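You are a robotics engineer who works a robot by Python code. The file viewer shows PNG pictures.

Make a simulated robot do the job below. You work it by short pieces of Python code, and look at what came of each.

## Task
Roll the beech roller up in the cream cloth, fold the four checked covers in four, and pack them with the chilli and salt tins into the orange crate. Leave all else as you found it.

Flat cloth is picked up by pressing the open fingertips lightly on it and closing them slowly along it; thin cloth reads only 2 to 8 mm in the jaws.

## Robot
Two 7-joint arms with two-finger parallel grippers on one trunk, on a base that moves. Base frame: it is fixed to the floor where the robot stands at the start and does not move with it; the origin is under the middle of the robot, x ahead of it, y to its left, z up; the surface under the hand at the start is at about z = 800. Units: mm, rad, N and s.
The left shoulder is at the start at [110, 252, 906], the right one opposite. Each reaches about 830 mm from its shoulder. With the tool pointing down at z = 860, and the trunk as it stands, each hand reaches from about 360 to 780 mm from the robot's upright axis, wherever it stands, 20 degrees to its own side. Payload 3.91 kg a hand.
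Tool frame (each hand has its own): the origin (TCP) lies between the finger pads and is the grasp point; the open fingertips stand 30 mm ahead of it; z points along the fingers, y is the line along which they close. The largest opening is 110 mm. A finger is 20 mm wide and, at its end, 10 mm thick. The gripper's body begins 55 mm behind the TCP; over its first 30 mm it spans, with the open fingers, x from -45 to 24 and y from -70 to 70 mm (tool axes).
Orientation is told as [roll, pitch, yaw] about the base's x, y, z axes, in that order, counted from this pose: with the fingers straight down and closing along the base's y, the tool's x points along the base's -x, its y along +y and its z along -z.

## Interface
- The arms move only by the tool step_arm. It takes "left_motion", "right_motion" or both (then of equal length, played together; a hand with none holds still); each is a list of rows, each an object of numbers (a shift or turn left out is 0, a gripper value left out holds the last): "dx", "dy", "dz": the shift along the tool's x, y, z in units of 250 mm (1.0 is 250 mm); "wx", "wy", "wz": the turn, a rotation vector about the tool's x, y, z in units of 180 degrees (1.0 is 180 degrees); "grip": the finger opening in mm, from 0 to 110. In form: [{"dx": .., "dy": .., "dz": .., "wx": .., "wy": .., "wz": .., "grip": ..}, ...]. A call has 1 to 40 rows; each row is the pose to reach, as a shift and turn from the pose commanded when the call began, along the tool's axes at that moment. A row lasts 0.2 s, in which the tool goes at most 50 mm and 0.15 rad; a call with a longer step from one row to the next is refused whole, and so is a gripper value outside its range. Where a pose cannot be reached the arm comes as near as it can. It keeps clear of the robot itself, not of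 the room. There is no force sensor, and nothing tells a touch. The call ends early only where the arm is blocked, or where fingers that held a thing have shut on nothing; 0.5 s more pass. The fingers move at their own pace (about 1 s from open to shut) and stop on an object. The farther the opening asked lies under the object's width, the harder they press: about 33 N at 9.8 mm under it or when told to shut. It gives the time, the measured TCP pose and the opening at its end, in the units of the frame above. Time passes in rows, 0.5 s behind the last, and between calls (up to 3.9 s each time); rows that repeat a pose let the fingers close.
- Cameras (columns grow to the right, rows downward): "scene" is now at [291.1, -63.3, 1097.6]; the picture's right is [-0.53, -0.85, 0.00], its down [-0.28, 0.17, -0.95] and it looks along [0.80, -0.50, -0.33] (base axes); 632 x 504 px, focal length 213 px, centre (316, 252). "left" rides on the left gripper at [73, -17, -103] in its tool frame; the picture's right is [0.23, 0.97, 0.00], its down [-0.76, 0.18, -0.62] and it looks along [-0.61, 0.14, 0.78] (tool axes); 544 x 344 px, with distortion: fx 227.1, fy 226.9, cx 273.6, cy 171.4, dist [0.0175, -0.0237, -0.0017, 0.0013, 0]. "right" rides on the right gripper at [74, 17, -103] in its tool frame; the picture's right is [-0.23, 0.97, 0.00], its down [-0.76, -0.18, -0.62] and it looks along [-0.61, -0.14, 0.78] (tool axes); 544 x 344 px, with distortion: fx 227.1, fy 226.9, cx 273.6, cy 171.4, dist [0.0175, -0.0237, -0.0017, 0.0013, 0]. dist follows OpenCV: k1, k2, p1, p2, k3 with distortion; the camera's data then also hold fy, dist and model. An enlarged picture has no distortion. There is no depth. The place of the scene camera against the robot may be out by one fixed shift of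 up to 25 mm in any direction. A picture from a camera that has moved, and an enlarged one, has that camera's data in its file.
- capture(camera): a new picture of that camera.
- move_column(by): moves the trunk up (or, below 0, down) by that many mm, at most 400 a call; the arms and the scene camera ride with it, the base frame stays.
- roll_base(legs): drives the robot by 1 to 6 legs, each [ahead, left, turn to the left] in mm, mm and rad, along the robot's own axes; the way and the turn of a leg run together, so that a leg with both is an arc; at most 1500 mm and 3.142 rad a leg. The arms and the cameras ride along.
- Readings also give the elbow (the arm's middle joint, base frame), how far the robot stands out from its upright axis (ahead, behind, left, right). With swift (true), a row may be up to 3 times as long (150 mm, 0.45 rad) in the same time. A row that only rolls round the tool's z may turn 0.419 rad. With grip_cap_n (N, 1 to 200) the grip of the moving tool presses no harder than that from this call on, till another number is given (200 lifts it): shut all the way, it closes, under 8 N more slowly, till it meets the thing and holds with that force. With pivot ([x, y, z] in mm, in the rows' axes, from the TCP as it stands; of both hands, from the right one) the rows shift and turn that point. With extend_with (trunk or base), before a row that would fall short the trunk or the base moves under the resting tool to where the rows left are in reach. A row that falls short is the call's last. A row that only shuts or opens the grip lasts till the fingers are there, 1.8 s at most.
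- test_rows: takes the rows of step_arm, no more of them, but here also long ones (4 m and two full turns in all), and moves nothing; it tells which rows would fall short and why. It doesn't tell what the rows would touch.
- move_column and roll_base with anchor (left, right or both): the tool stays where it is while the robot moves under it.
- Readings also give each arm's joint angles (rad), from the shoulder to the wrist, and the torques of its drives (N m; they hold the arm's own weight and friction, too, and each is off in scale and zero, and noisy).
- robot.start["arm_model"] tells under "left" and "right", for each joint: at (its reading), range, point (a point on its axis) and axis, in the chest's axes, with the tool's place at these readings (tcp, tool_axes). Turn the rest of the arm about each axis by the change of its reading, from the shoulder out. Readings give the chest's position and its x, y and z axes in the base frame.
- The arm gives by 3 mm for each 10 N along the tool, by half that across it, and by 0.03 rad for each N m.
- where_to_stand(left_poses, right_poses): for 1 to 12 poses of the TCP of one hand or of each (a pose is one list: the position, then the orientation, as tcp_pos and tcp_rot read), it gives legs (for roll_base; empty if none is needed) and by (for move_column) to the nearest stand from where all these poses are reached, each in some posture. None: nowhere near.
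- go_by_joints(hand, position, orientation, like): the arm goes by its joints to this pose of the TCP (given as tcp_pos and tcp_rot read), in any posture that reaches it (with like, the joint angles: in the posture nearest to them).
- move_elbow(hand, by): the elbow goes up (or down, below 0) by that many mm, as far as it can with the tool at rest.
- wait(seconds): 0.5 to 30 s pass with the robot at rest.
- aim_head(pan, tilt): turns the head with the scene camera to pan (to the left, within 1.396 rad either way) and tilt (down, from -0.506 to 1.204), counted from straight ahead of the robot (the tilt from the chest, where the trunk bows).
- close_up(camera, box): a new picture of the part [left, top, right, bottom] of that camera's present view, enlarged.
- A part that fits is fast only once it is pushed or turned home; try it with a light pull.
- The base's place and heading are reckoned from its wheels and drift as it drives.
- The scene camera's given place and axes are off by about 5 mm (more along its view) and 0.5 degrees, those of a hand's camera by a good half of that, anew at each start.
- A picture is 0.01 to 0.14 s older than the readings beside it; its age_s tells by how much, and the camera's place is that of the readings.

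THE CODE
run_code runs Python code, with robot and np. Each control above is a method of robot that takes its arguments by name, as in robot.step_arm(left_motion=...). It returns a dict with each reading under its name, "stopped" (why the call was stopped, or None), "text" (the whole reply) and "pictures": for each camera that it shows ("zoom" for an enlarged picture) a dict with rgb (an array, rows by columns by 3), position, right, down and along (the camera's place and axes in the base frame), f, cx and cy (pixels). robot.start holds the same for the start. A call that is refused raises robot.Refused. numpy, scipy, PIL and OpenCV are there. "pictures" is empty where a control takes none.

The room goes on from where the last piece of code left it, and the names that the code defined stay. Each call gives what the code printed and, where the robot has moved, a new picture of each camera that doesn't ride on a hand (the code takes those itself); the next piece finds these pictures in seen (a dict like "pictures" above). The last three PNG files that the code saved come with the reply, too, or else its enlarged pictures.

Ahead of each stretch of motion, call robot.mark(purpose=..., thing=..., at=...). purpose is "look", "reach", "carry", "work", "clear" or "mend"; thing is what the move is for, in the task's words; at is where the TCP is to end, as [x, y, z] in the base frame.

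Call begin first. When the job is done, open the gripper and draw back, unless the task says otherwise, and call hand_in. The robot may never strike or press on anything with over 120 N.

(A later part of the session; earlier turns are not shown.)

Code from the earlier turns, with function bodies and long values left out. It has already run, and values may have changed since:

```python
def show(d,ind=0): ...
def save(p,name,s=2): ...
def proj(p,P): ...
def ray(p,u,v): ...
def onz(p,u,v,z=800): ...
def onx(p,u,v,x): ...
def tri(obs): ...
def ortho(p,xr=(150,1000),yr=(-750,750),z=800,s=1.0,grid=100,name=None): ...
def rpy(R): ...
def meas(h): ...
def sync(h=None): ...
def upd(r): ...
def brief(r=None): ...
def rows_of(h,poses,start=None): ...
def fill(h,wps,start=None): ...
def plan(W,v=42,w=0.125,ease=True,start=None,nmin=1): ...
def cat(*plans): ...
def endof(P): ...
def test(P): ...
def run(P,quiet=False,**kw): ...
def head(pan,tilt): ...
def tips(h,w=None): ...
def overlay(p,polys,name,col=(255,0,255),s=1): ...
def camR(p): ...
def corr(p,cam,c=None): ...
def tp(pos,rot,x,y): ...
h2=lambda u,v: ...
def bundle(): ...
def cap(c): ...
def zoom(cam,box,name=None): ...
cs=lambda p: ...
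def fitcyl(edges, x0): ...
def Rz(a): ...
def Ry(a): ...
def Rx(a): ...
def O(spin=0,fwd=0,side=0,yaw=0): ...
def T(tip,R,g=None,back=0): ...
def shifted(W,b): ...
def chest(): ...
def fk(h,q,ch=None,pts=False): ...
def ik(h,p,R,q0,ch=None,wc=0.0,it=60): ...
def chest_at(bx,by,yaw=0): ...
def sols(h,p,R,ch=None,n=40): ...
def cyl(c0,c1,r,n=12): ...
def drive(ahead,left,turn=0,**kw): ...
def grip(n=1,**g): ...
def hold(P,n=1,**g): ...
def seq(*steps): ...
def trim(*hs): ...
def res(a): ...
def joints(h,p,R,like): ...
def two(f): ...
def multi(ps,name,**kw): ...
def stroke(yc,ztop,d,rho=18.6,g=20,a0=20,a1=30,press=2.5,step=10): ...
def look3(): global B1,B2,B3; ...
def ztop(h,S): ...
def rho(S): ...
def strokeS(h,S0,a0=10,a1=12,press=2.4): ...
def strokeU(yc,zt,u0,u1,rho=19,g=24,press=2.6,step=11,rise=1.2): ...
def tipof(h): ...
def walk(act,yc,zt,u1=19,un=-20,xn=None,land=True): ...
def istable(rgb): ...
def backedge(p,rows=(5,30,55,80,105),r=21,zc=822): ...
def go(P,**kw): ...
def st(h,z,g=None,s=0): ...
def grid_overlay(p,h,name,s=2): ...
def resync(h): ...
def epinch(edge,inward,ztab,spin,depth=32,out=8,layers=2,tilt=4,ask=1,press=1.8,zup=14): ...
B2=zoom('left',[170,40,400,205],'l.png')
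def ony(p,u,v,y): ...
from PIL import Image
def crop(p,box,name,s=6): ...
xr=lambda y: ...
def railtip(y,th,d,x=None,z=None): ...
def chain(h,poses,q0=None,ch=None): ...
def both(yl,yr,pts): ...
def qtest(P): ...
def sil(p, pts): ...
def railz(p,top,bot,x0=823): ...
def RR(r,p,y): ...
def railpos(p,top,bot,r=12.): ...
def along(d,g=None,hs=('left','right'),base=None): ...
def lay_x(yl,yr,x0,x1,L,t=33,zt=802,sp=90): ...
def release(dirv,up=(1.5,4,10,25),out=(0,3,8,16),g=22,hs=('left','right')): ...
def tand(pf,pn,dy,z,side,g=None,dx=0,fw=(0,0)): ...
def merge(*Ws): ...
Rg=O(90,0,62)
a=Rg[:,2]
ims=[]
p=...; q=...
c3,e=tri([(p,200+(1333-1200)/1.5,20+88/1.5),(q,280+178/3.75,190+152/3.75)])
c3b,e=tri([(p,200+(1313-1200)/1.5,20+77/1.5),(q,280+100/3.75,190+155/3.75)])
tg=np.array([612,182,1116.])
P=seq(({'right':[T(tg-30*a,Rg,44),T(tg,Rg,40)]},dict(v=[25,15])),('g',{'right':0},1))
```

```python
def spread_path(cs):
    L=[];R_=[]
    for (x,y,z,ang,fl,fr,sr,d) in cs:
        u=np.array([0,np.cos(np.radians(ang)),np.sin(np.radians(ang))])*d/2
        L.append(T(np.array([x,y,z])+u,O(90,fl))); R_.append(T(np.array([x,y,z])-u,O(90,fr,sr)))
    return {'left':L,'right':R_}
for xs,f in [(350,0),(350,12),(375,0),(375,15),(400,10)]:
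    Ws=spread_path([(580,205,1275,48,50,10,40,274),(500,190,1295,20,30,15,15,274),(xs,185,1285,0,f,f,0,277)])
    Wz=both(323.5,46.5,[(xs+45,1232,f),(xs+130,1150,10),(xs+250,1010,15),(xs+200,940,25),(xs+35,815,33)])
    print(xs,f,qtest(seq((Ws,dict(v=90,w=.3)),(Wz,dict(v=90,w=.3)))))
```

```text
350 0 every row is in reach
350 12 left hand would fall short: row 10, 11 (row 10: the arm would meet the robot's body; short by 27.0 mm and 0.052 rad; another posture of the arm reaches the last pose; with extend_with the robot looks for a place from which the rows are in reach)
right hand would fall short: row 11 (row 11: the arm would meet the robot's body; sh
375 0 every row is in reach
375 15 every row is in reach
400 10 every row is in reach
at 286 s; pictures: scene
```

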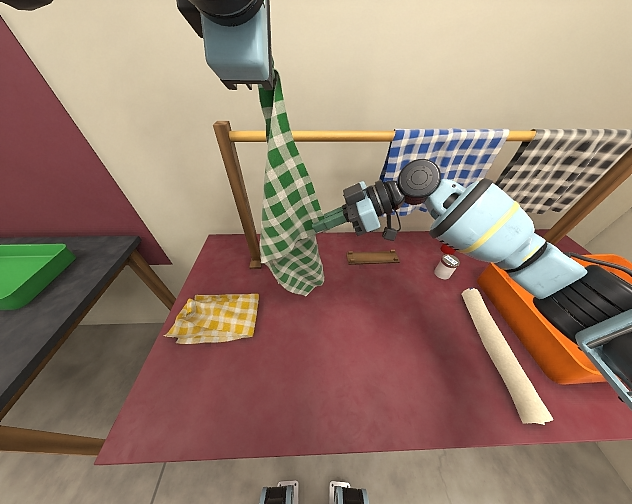

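```python
robot.mark(purpose='mend',thing='green checked cover',at=[358,323,1320])
Ws=spread_path([(580,205,1278,48,50,10,40,274),(490,190,1300,18,25,10,14,274),(358,185,1290,0,0,0,0,277)])
r=go(plan(Ws,v=[26,26,22]))
look3()
GA=zoom('scene',[150,220,480,484],'z.png')
```

```text
16 rows: every row is in reach
TEXT ["left joints allow a turn about the tool's z of: [3.142, -3.316]", "right joints allow a turn about the tool's z of: [3.316, -3.142]"]
left [ 356.5  323.3 1319.9] [-0.2 -0.1 90.1] w 1.8 err [-1.5 -0.2 -0.1] 0.005 q [2.581, 0.689, -1.555, 2.077, -0.763, 1.714, -0.106] el [303.0, 620.0, 1445.0]
right [ 357.7   47.2 1319.7] [ 0.   0.1 90.3] w 2.0 err [-0.3  0.7 -0.3] 0.006 q [2.321, 0.614, -1.265, 2.053, 2.29, -1.861, 0.035] el [346.0, -242.1, 1404.0]
t 289.2 base [93.8, 181.6, -0.005] chest [89.9, 180.9, 1248.6] [0.9805, -0.0086, -0.1966] trunk [-497.0, 17.0] head [0.002, 0.782]
at 291 s; pictures: scene, l.png, r.png, z.png
```

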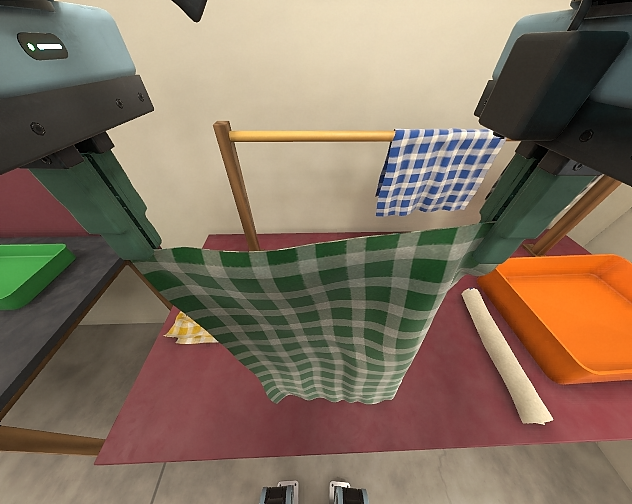

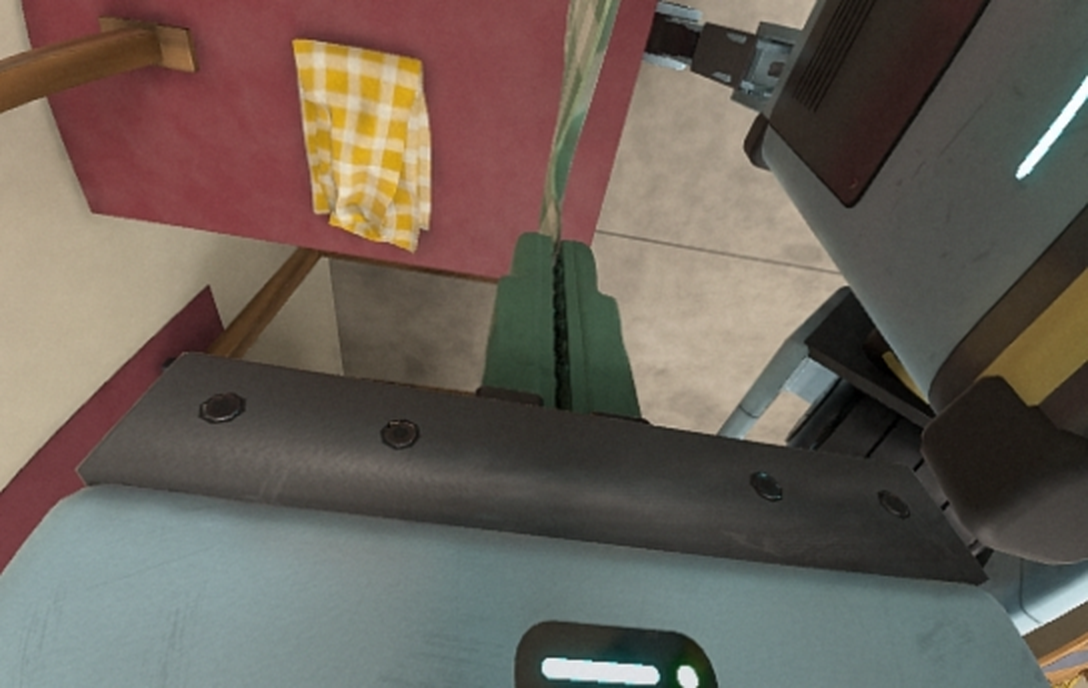

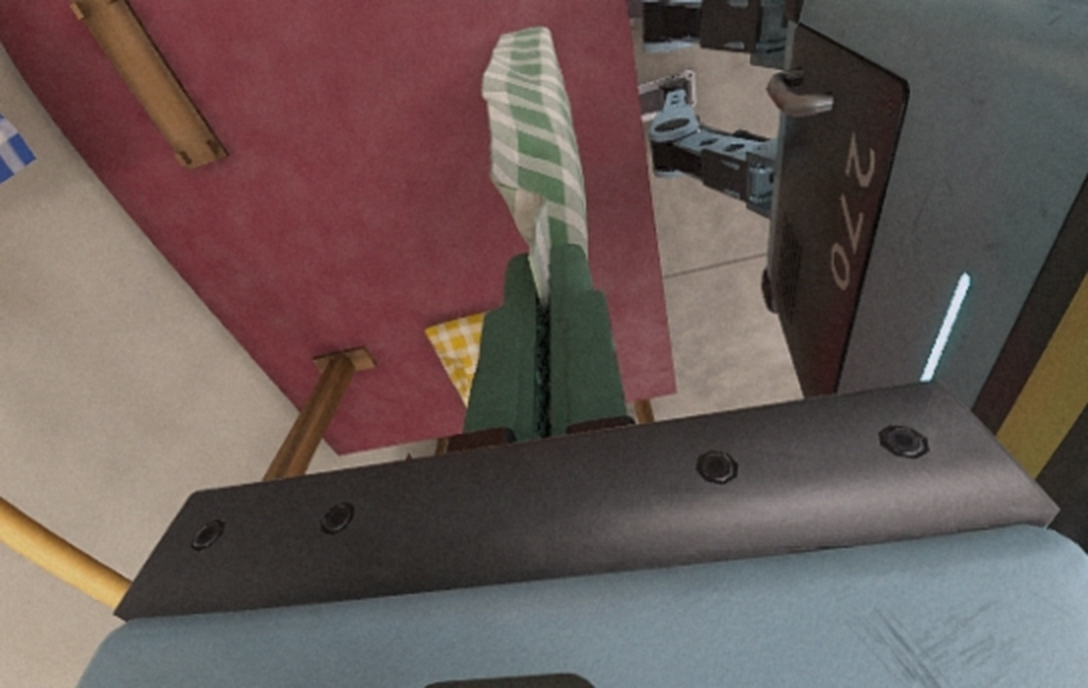

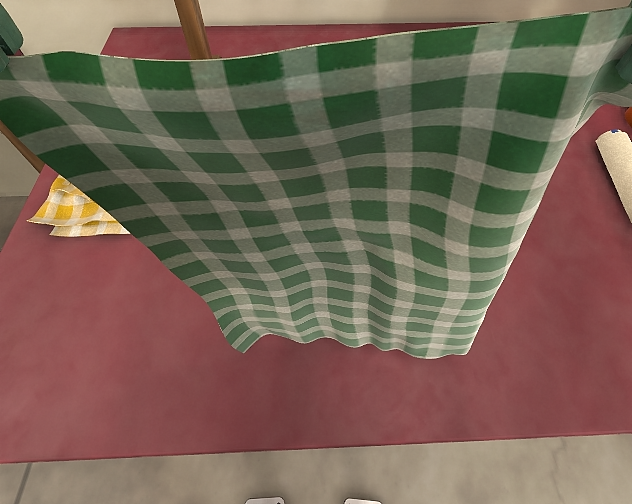

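```python
B1=cap('scene'); B3=cap('right')
GA=zoom('scene',[240,340,420,440],'z.png')
GB=zoom('scene',[420,180,560,300],'z2.png')
GC=zoom('scene',[80,200,220,320],'z3.png')
for nm,(u,v) in dict(BL=(277,403),BR=(395,399),TL=(160,249),TR=(481,223),TM=(310,246)).items(): print(nm,onx(B1,u,v,358).round(0))
```

```text
BL [358. 284. 728.]
BR [358. -17. 776.]
TL [ 358.  309. 1292.]
TR [ 358.   67. 1319.]
TM [ 358.  189. 1296.]
at 294 s; pictures: z.png, z2.png, z3.png
```

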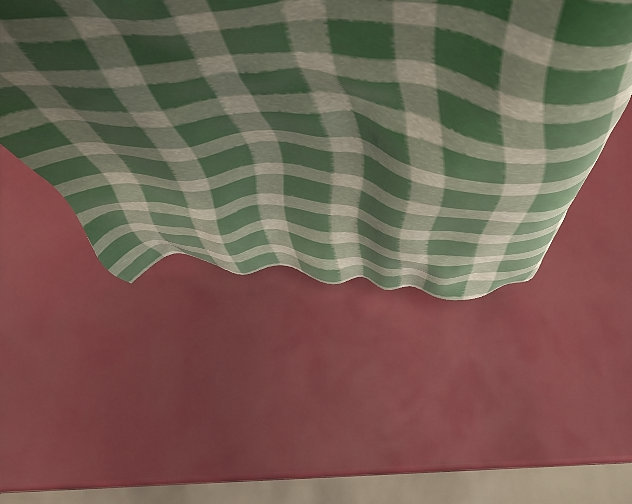

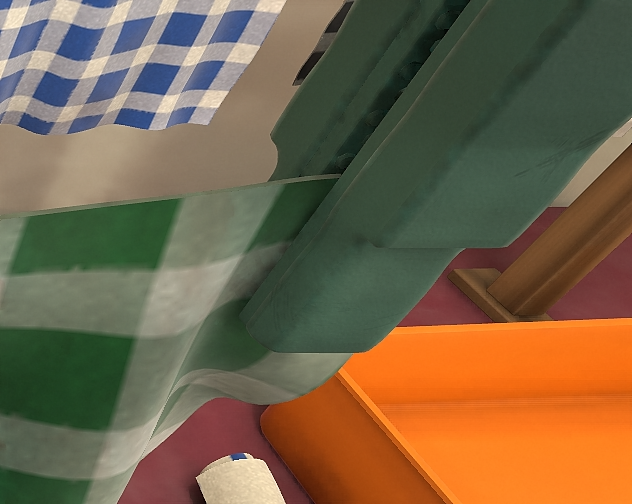

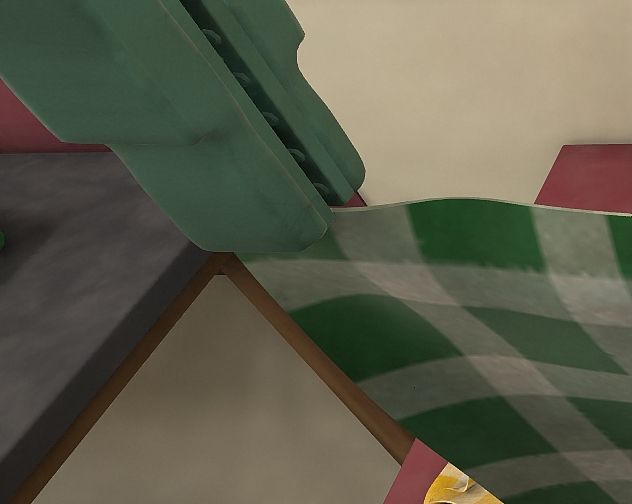

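```python
W={'left':[T([358,324,1280],O(90,0))],'right':[T([358,46,1256],O(90,0))]}
r=go(plan(W,v=9))
r=robot.wait(seconds=1.5); upd(r)
look3()
GA=zoom('scene',[220,320,420,440],'z.png')
```

```text
5 rows: every row is in reach
TEXT ["left joints allow a turn about the tool's z of: [3.142, -3.316]", "right joints allow a turn about the tool's z of: [3.316, -3.142]"]
left [ 356.5  323.9 1310. ] [-0.3 -0.1 90.1] w 1.8 err [-1.5 -0.1  0. ] 0.006 q [2.566, 0.698, -1.56, 2.107, -0.78, 1.695, -0.098] el [304.0, 622.0, 1441.2]
right [ 357.6   47.6 1285.8] [-0.1  0.1 90.2] w 2.0 err [-0.4  1.6 -0.2] 0.004 q [2.262, 0.635, -1.288, 2.14, 2.234, -1.805, 0.059] el [352.2, -248.0, 1387.0]
t 295.0 base [93.8, 181.6, -0.005] chest [89.8, 181.0, 1248.6] [0.9805, -0.0086, -0.1964] trunk [-497.0, 17.0] head [0.002, 0.782]
at 297 s; pictures: scene, l.png, r.png, z.png
```

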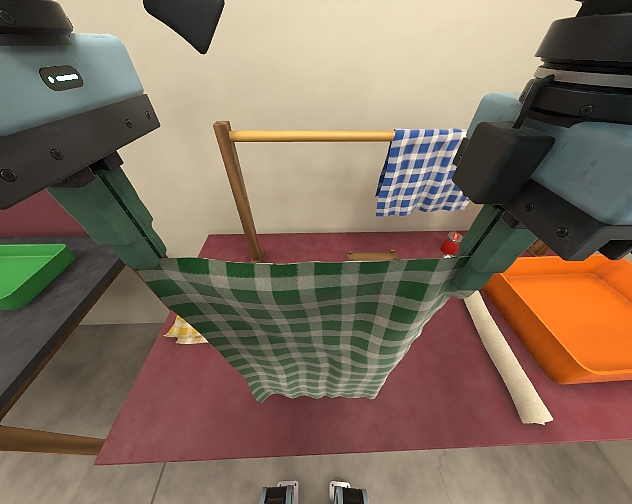

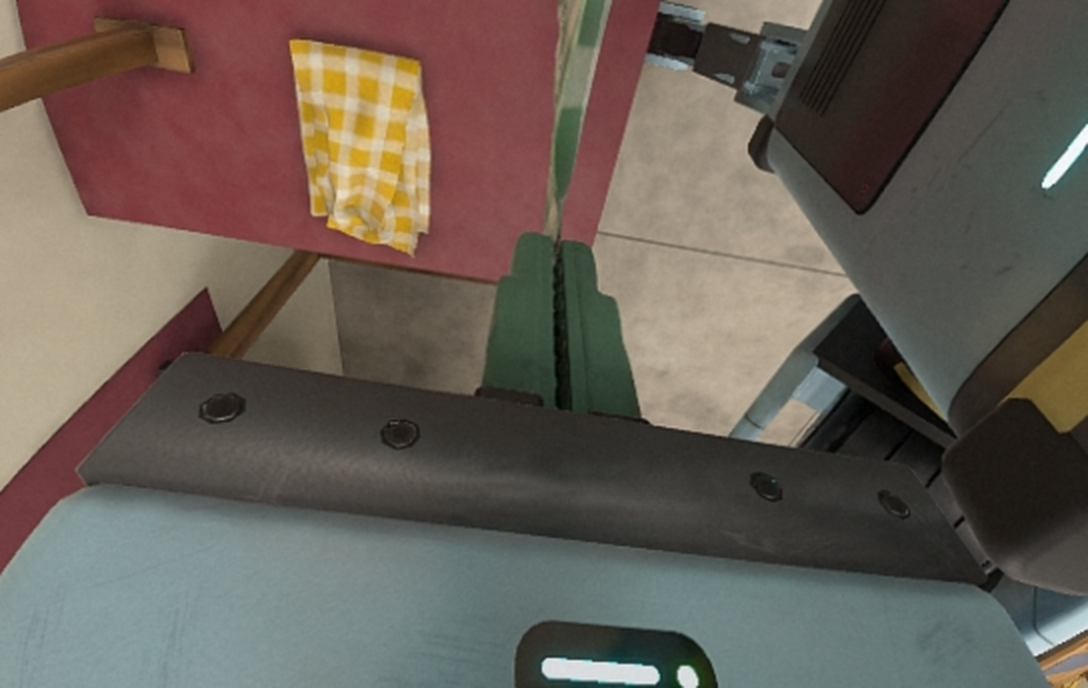

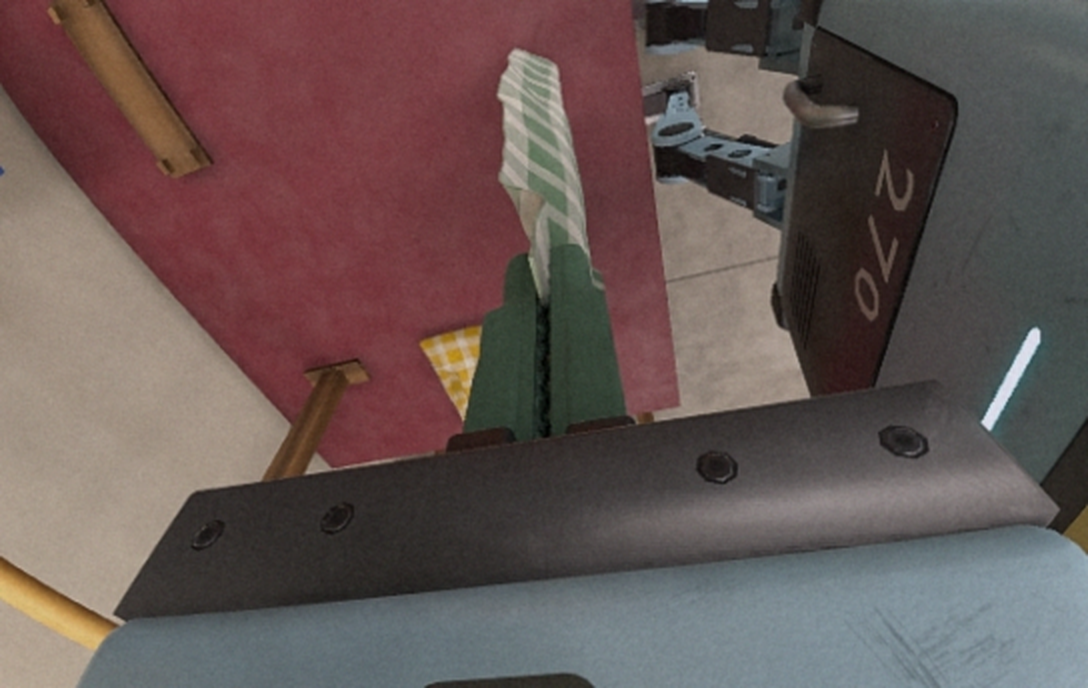

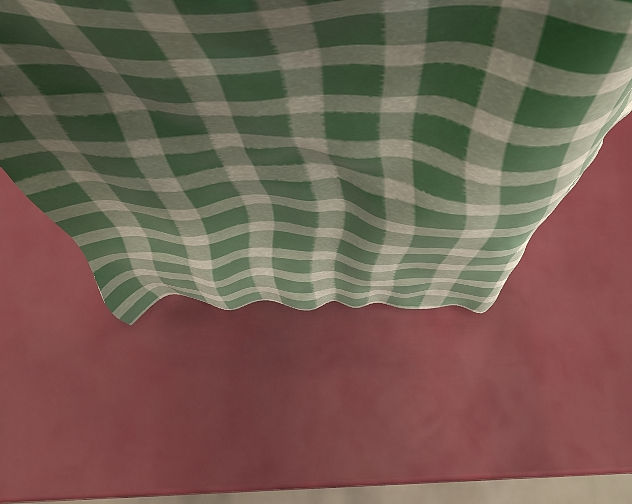

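```python
W={'right':[T([358,45,1256],O(48,0,-10))]}
r=go(plan(W,v=10,w=0.14))
r=robot.wait(seconds=1.5); upd(r)
look3()
GA=zoom('scene',[220,250,500,440],'z.png')
```

```text
7 rows: every row is in reach
TEXT ["right joints allow a turn about the tool's z of: [2.269, -3.84]"]
left [ 357.   324.1 1310. ] [-0.3 -0.1 90.1] w 1.8 err [-1.   0.1  0. ] 0.006 q [2.562, 0.698, -1.564, 2.105, -0.782, 1.693, -0.099] el [303.8, 621.8, 1441.9]
right [ 358.    51.5 1285.1] [-6.9  7.3 47.5] w 2.0 err [ 0.   1.3 -0.4] 0.004 q [2.436, 0.55, -1.499, 2.096, 2.278, -1.808, 0.747] el [338.1, -221.0, 1433.1]
t 298.4 base [93.8, 181.6, -0.005] chest [89.1, 181.4, 1249.5] [0.9811, -0.0086, -0.1932] trunk [-497.0, 17.0] head [0.002, 0.782]
at 300 s; pictures: scene, l.png, r.png, z.png
```

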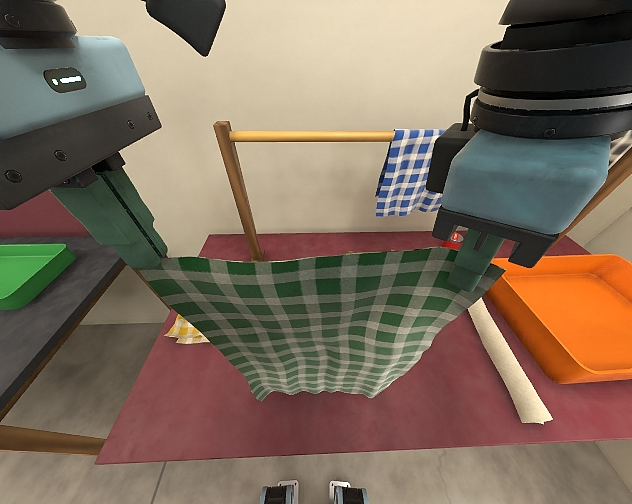

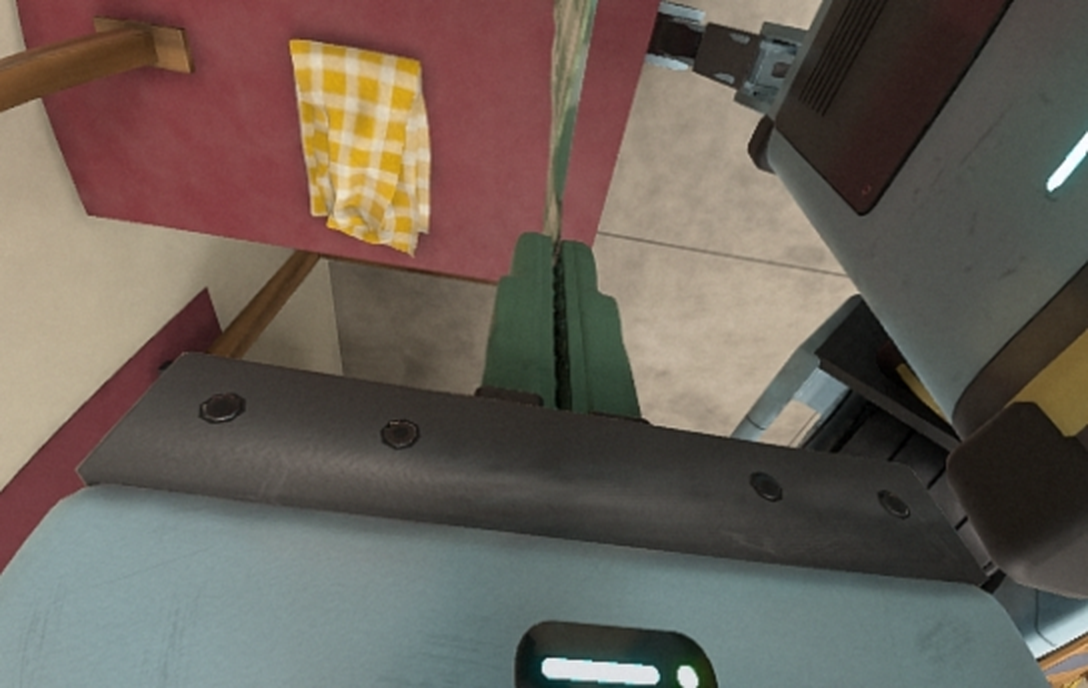

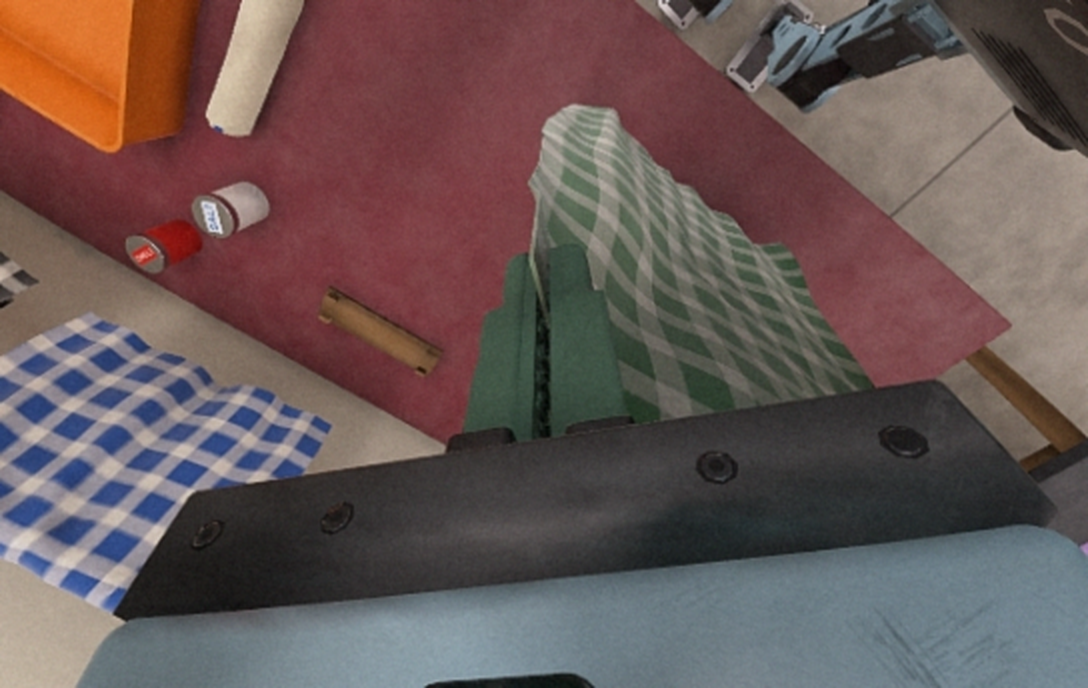

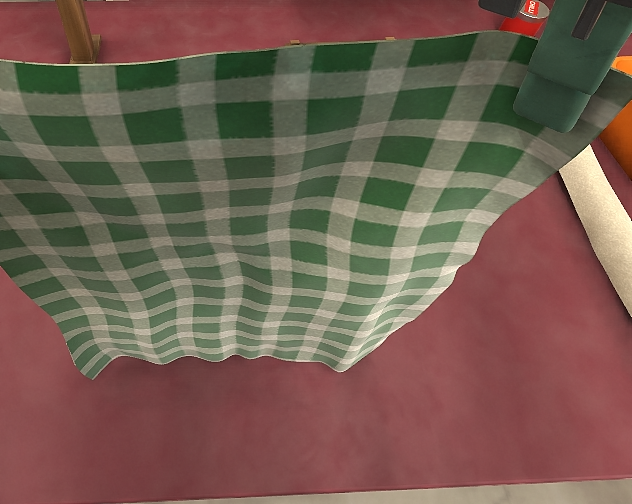

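```python
GA=zoom('scene',[320,320,440,416],'z.png')
GC=zoom('right',[240,35,360,135],'z2.png')
```

```text
at 300 s; pictures: z.png, z2.png
```

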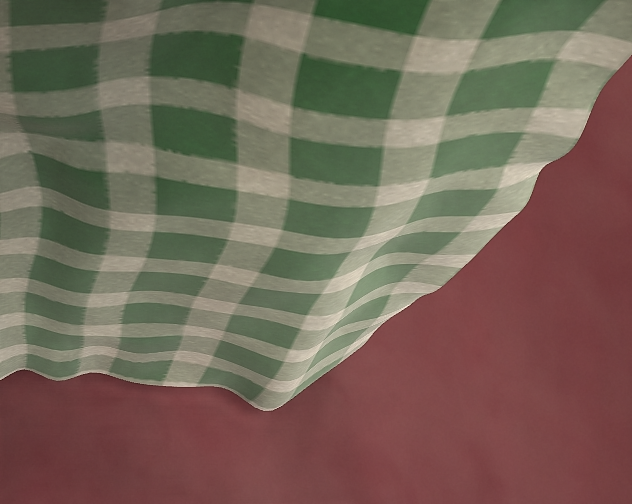

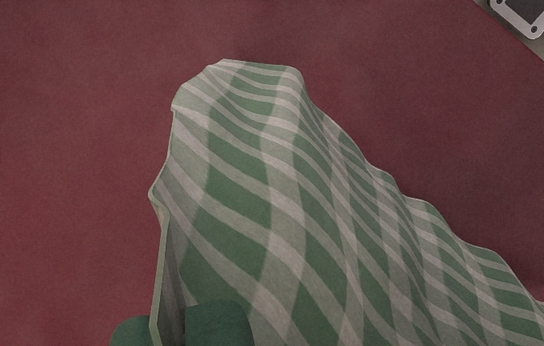

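```python
robot.mark(purpose='work',thing='green checked cover',at=[385,324,850])
def two(pts):
    L=[];R_=[]
    for (x,z,f,sp,sd,dxr,dzr) in pts:
        L.append(T([x,323,z],O(90,f))); R_.append(T([x+dxr,45,z+dzr],O(sp,f,sd)))
    return {'left':L,'right':R_}
W1=two([(376,1255,0,48,-10,0,-24),(406,1228,0,48,-10,0,-24),(482,1155,3,50,-9,0,-24),(572,1062,6,58,-6,0,-24),(612,1008,8,65,-4,0,-24)])
r=go(plan(W1,v=[16,20,26,26,20]))
look3()
GA=zoom('scene',[230,260,400,410],'z.png')
ortho(GA,xr=(330,680),yr=(0,420),z=804,s=2.2,grid=50,name='o.png');
```

```text
18 rows: every row is in reach
TEXT ["left joints allow a turn about the tool's z of: [2.443, -3.491]", "right joints allow a turn about the tool's z of: [2.967, -2.967]"]
left [ 607.3  323.6 1038.5] [-8.   0.1 90.3] w 1.8 err [-0.5  0.6  0.8] 0.006 q [1.977, 0.518, -1.927, 1.628, -1.524, 1.25, -0.464] el [411.0, 570.9, 1299.0]
right [ 607.9   48.  1014.6] [-9.1  0.2 65.2] w 2.0 err [0.1 0.9 1. ] 0.004 q [1.869, 0.447, -1.848, 1.574, 1.504, -1.339, -0.007] el [417.2, -192.1, 1270.0]
t 304.0 base [93.8, 181.6, -0.005] chest [88.9, 181.1, 1249.6] [0.9812, -0.0086, -0.1928] trunk [-497.0, 17.0] head [0.002, 0.782]
at 305 s; pictures: scene, r.png, z.png, o.png
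```

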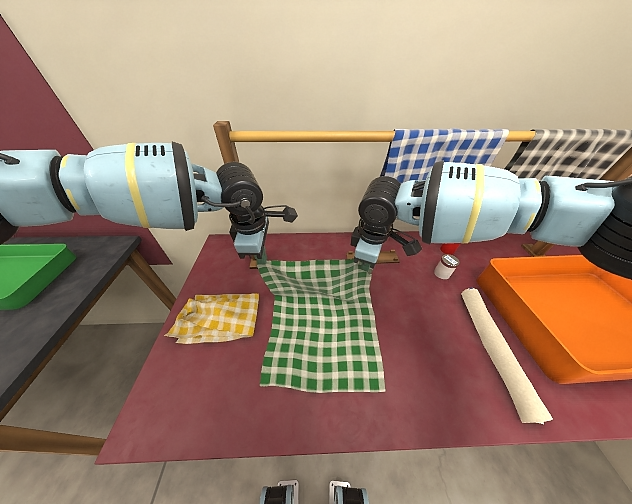

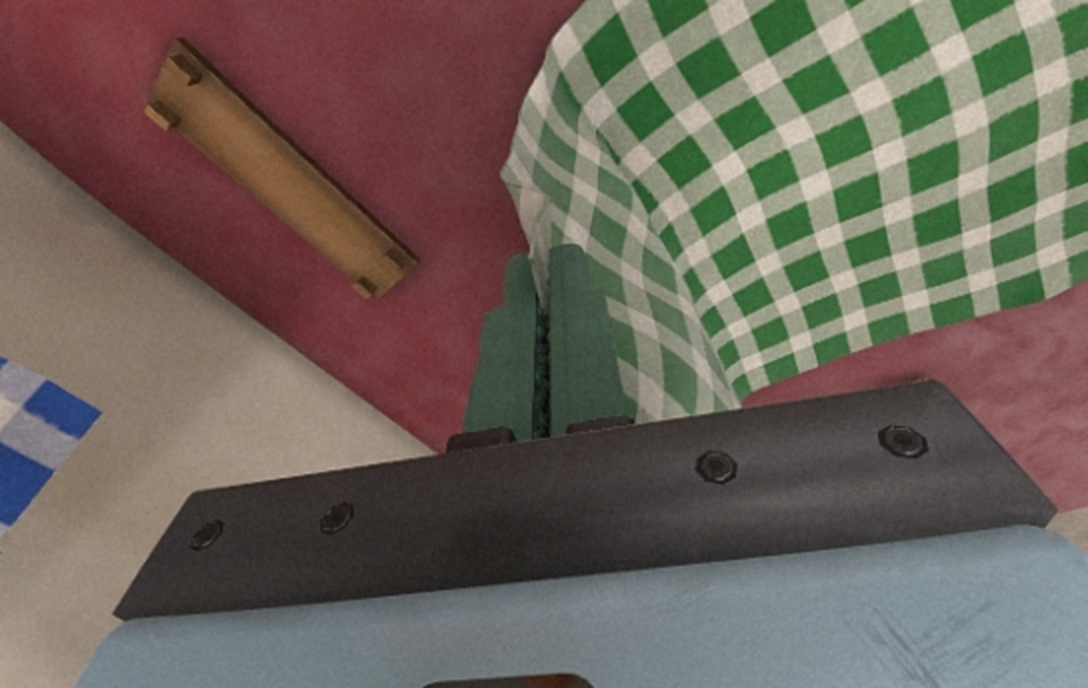

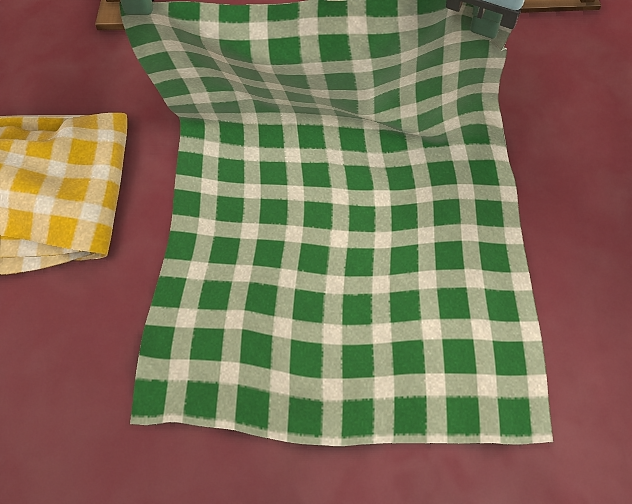

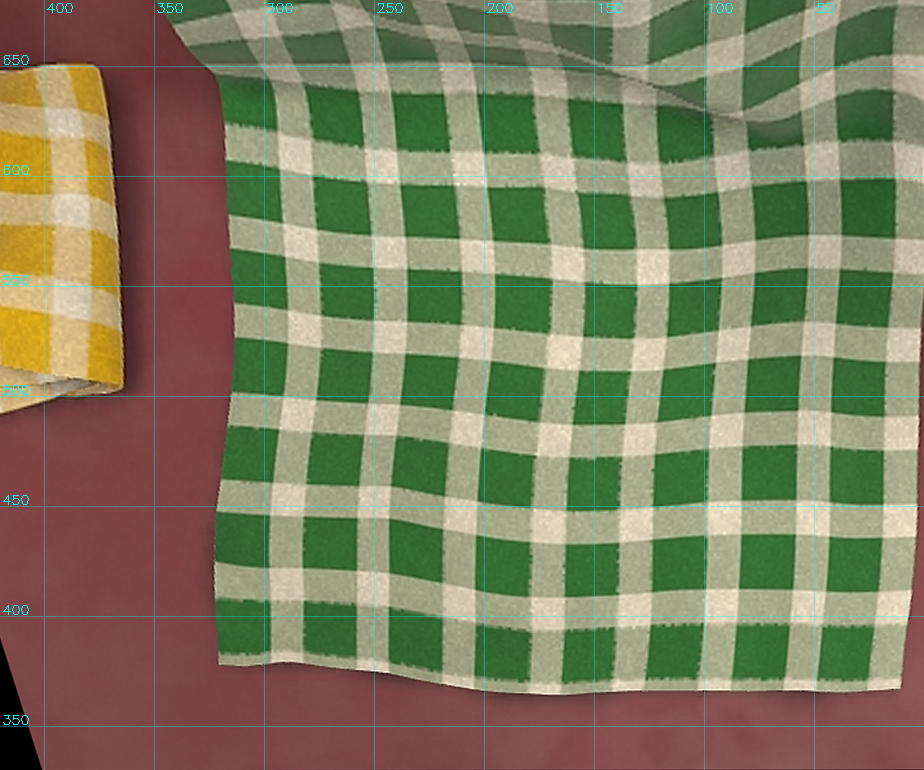

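```python
W={'left':[T([585,320,975],O(90,12)),T([500,313,905],O(90,22)),T([430,308,848],O(90,31)),T([398,307,824],O(90,33))],
   'right':[T([585,42,953],O(70,12,-3)),T([503,35,888],O(82,22)),T([438,30,838],O(90,31)),T([409,29,820],O(90,33))]}
r=go(plan(W,v=[22,26,24,16]))
look3()
GA=zoom('scene',[230,280,400,416],'z.png')
ortho(GA,xr=(330,680),yr=(-20,400),z=806,s=2.2,grid=50,name='o.png');
```

```text
14 rows: every row is in reach
TEXT ["left joints allow a turn about the tool's z of: [4.014, -2.269]", "right joints allow a turn about the tool's z of: [4.014, -3.84]"]
left [381.4 306.5 849.4] [-33.1   0.   90.1] w 1.8 err [-0.3 -0.5  0.2] 0.002 q [1.513, 0.429, -2.307, 2.304, -2.84, 1.52, 0.686] el [409.0, 548.0, 1147.1]
right [393.4  28.9 845.8] [-33.1   0.2  90.2] w 2.0 err [ 0.7 -0.1  0.6] 0.005 q [1.443, 0.585, -2.225, 2.297, 0.23, -1.461, 0.511] el [374.9, -237.1, 1135.0]
t 308.2 base [93.8, 181.6, -0.005] chest [89.4, 181.2, 1249.2] [0.9808, -0.0086, -0.1947] trunk [-497.0, 17.0] head [0.002, 0.782]
at 308 s; pictures: scene, r.png, z.png, o.png
```

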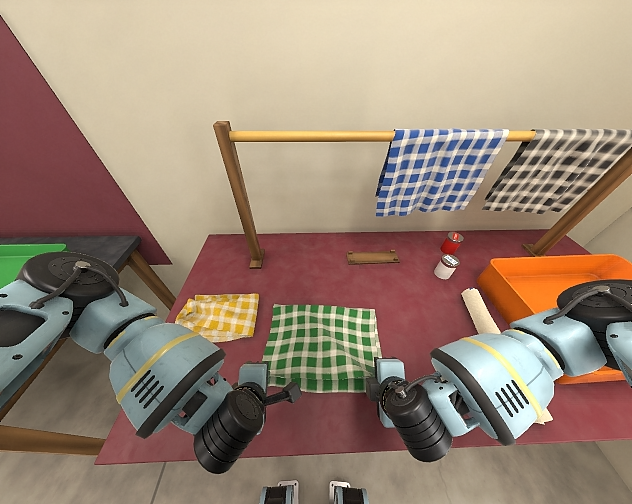

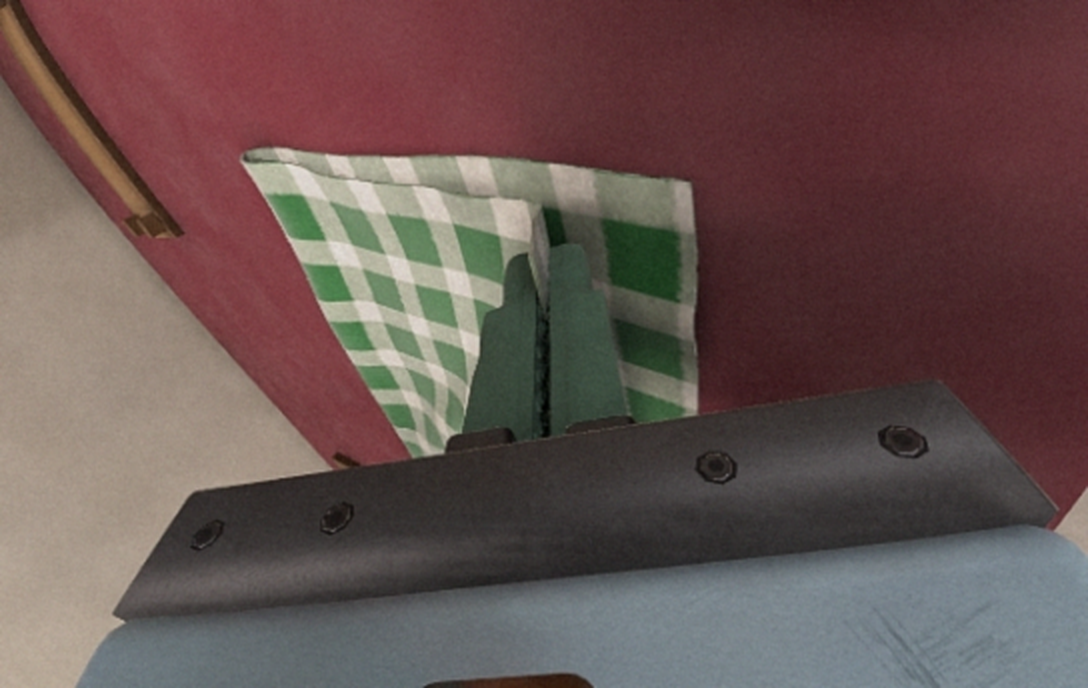

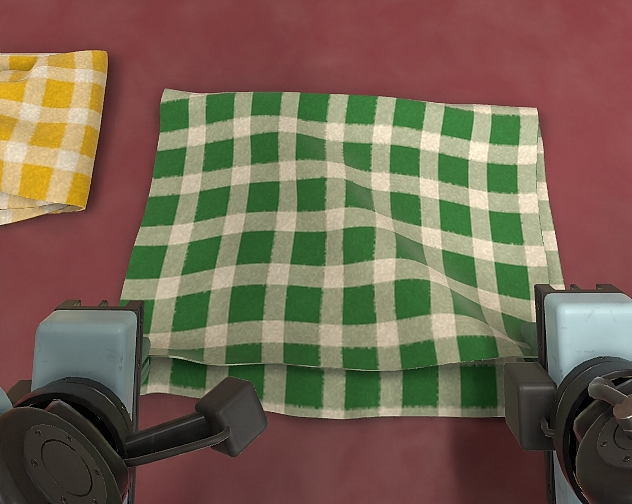

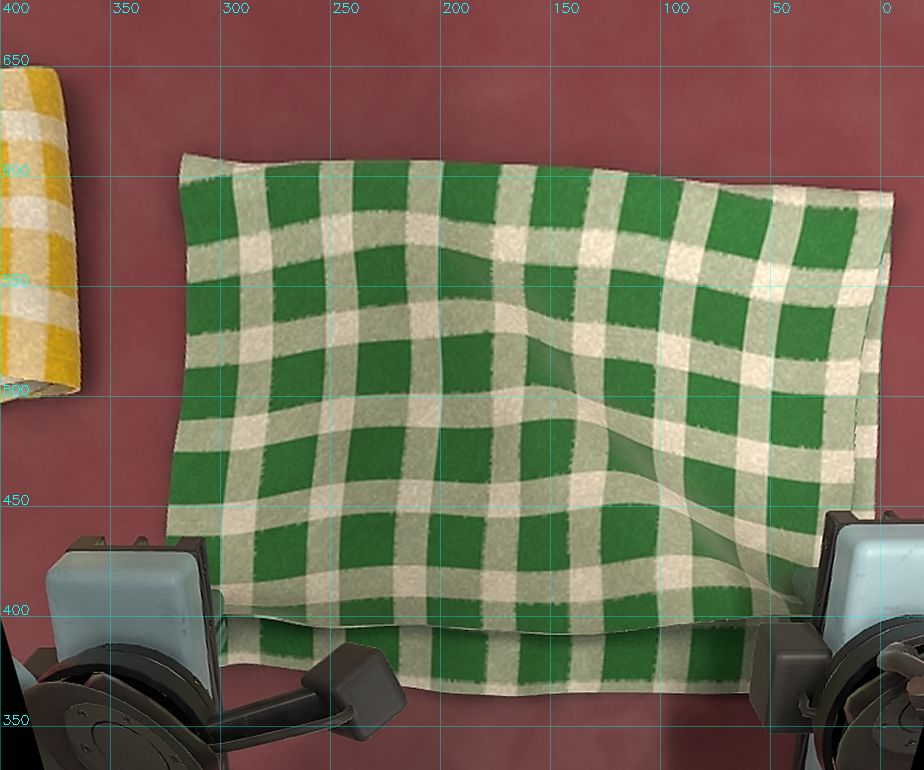

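```python
W={'left':[T([383,303,817],O(90,33))],'right':[T([392,24,816],O(90,33))]}
P0=plan(W,v=8)
e=endof(P0)
P1={h:[(e[h][0]+np.array([-o,0,u]),e[h][1],22.) for o,u in zip((0,3,8,16),(1.5,4,10,25))] for h in e}
W={'left':[T([380,310,880],O(85,22),40),T([470,335,935],O(55,5),70)],
   'right':[T([365,15,875],O(85,22),40),T([375,10,925],O(55,0),70)]}
P=cat(P0,P1,plan(W,start=endof(P1),v=35))
robot.mark(purpose='work',thing='green checked cover',at=[367,303,842])
r=go(P,grip_cap_n=200)
look3()
GA=zoom('scene',[230,280,400,416],'z.png')
ortho(GA,xr=(330,680),yr=(-20,400),z=806,s=2.2,grid=50,name='o.png');
```

```text
16 rows: every row is in reach
TEXT ["left joints allow a turn about the tool's z of: [2.269, -3.665]", "right joints allow a turn about the tool's z of: [2.443, -3.665]"]
left [467.1 334.2 965.6] [-4.2 -2.7 55.2] w 70.0 err [-0.3 -0.8  0.7] 0.004 q [2.051, 0.593, -2.203, 2.126, -1.712, 1.04, -0.653] el [396.0, 596.9, 1309.1]
right [376.1  10.2 955.1] [-0.1  0.3 55. ] w 70.0 err [1.1 0.2 0.1] 0.005 q [1.567, 0.806, -1.737, 2.365, 1.251, -1.461, 0.62] el [351.1, -293.2, 1190.1]
t 312.1 base [93.8, 181.6, -0.005] chest [89.6, 181.0, 1248.6] [0.9806, -0.0086, -0.196] trunk [-497.0, 17.0] head [0.002, 0.782]
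at 312 s; pictures: scene, r.png, z.png, o.png
```

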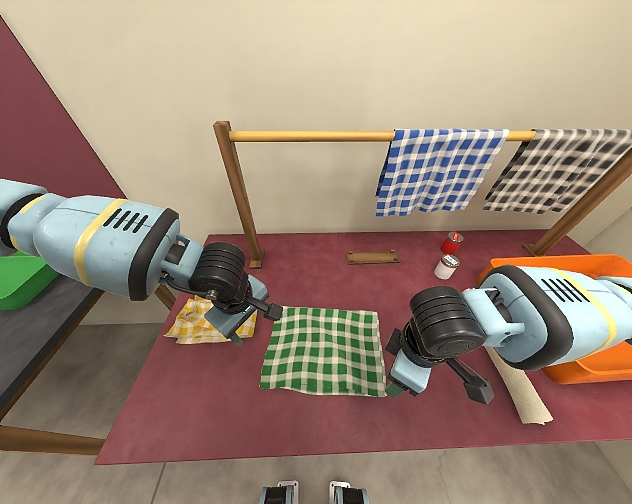

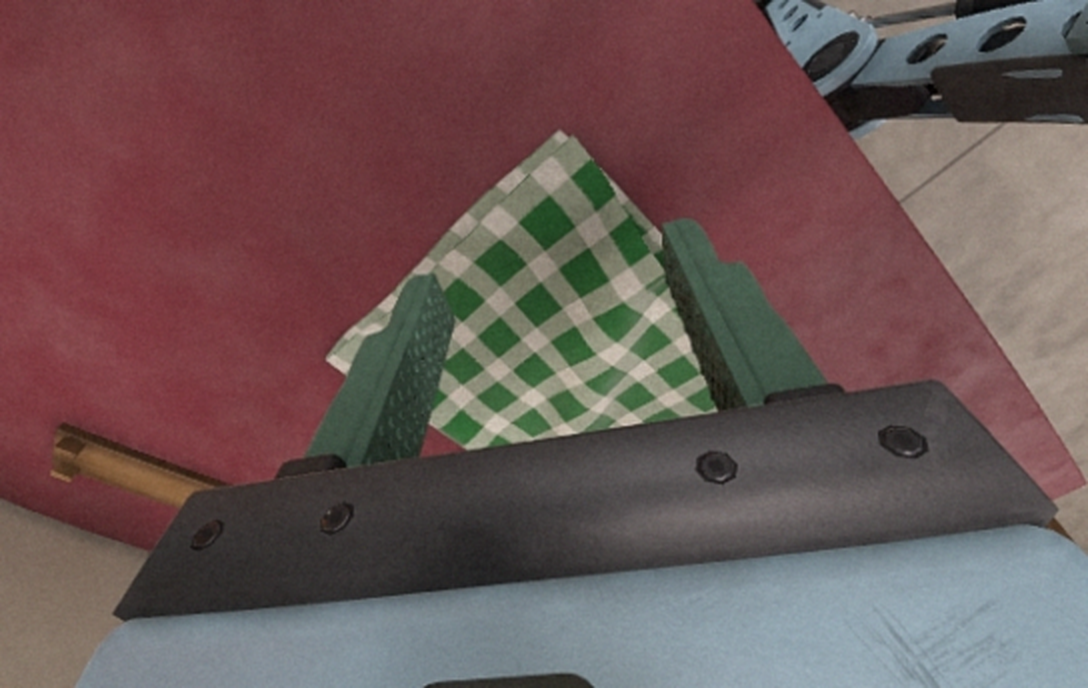

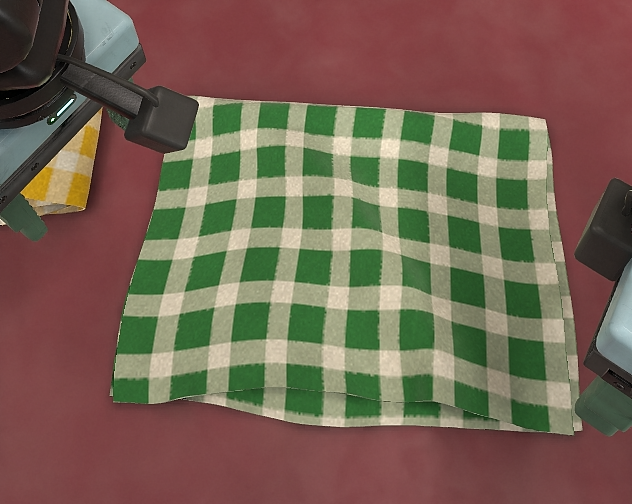

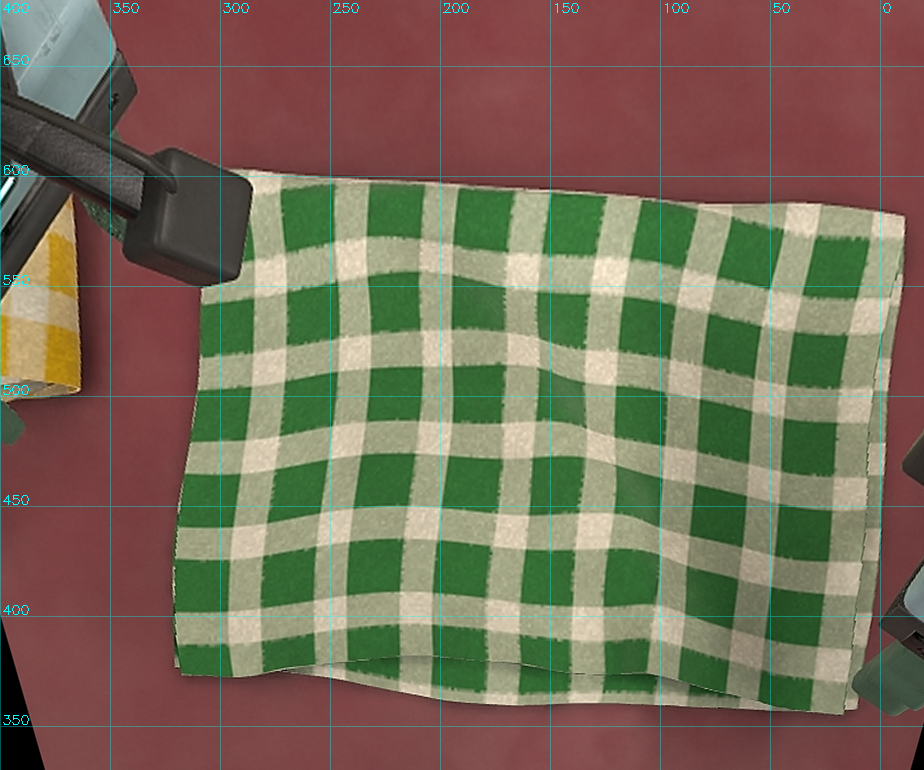

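```python
pf,pn=(579,155),(396,162)
Wa={'left':[T([565,200,885],O(15),76),T([*pf,826],O(0),76)],'right':[T([385,115,885],O(15),76),T([*pn,826],O(0),76)]}
pf2,pn2=(580,160),(396,160)
Wb=merge(tand(pf,pn,0,804,0),tand(pf,pn,40,900,0),tand(pf2,pn2,175,950,10),tand(pf2,pn2,140,915,27),tand(pf2,pn2,45,816,27),tand(pf2,pn2,15,835,27))
print(qtest(seq((Wa,dict(v=80,w=0.3)),(Wb,dict(v=80,w=0.3)))))
robot.mark(purpose='reach',thing='green checked cover',at=[579,155,834])
r=go(plan(Wa,v=[35,25]))
look3()
for p,n in ((B2,'l.png'),(B3,'r.png')):
    overlay(p,[[[pf[0],pf[1]-38,807],[pf[0],pf[1]+38,807]],[[pf[0]-10,pf[1],807],[pf[0]+10,pf[1],807]],[[pn[0],pn[1]-38,806],[pn[0],pn[1]+38,806]],[[pn[0]-10,pn[1],806],[pn[0]+10,pn[1],806]]],n,s=2)
```

```text
every row is in reach
10 rows: every row is in reach
TEXT ["left joints allow a turn about the tool's z of: [0.873, -5.061]", "right joints allow a turn about the tool's z of: [1.92, -4.887]"]
left [578.1 154.4 856.9] [0.1 0.1 0.2] w 76.0 err [-0.9 -0.6  0.9] 0.005 q [1.637, -0.04, -2.058, 1.089, -1.461, 1.087, -1.995] el [438.1, 389.9, 1187.8]
right [396.1 162.7 855.9] [ 0.  -0.1  0. ] w 76.0 err [ 0.1  0.7 -0.1] 0.002 q [1.285, 0.298, -1.7, 1.901, 1.04, -1.48, 1.651] el [394.0, -143.0, 1088.9]
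t 314.6 base [93.8, 181.6, -0.005] chest [89.6, 180.9, 1248.6] [0.9806, -0.0086, -0.196] trunk [-497.0, 17.0] head [0.002, 0.782]
at 315 s; pictures: scene, l.png, r.png
```

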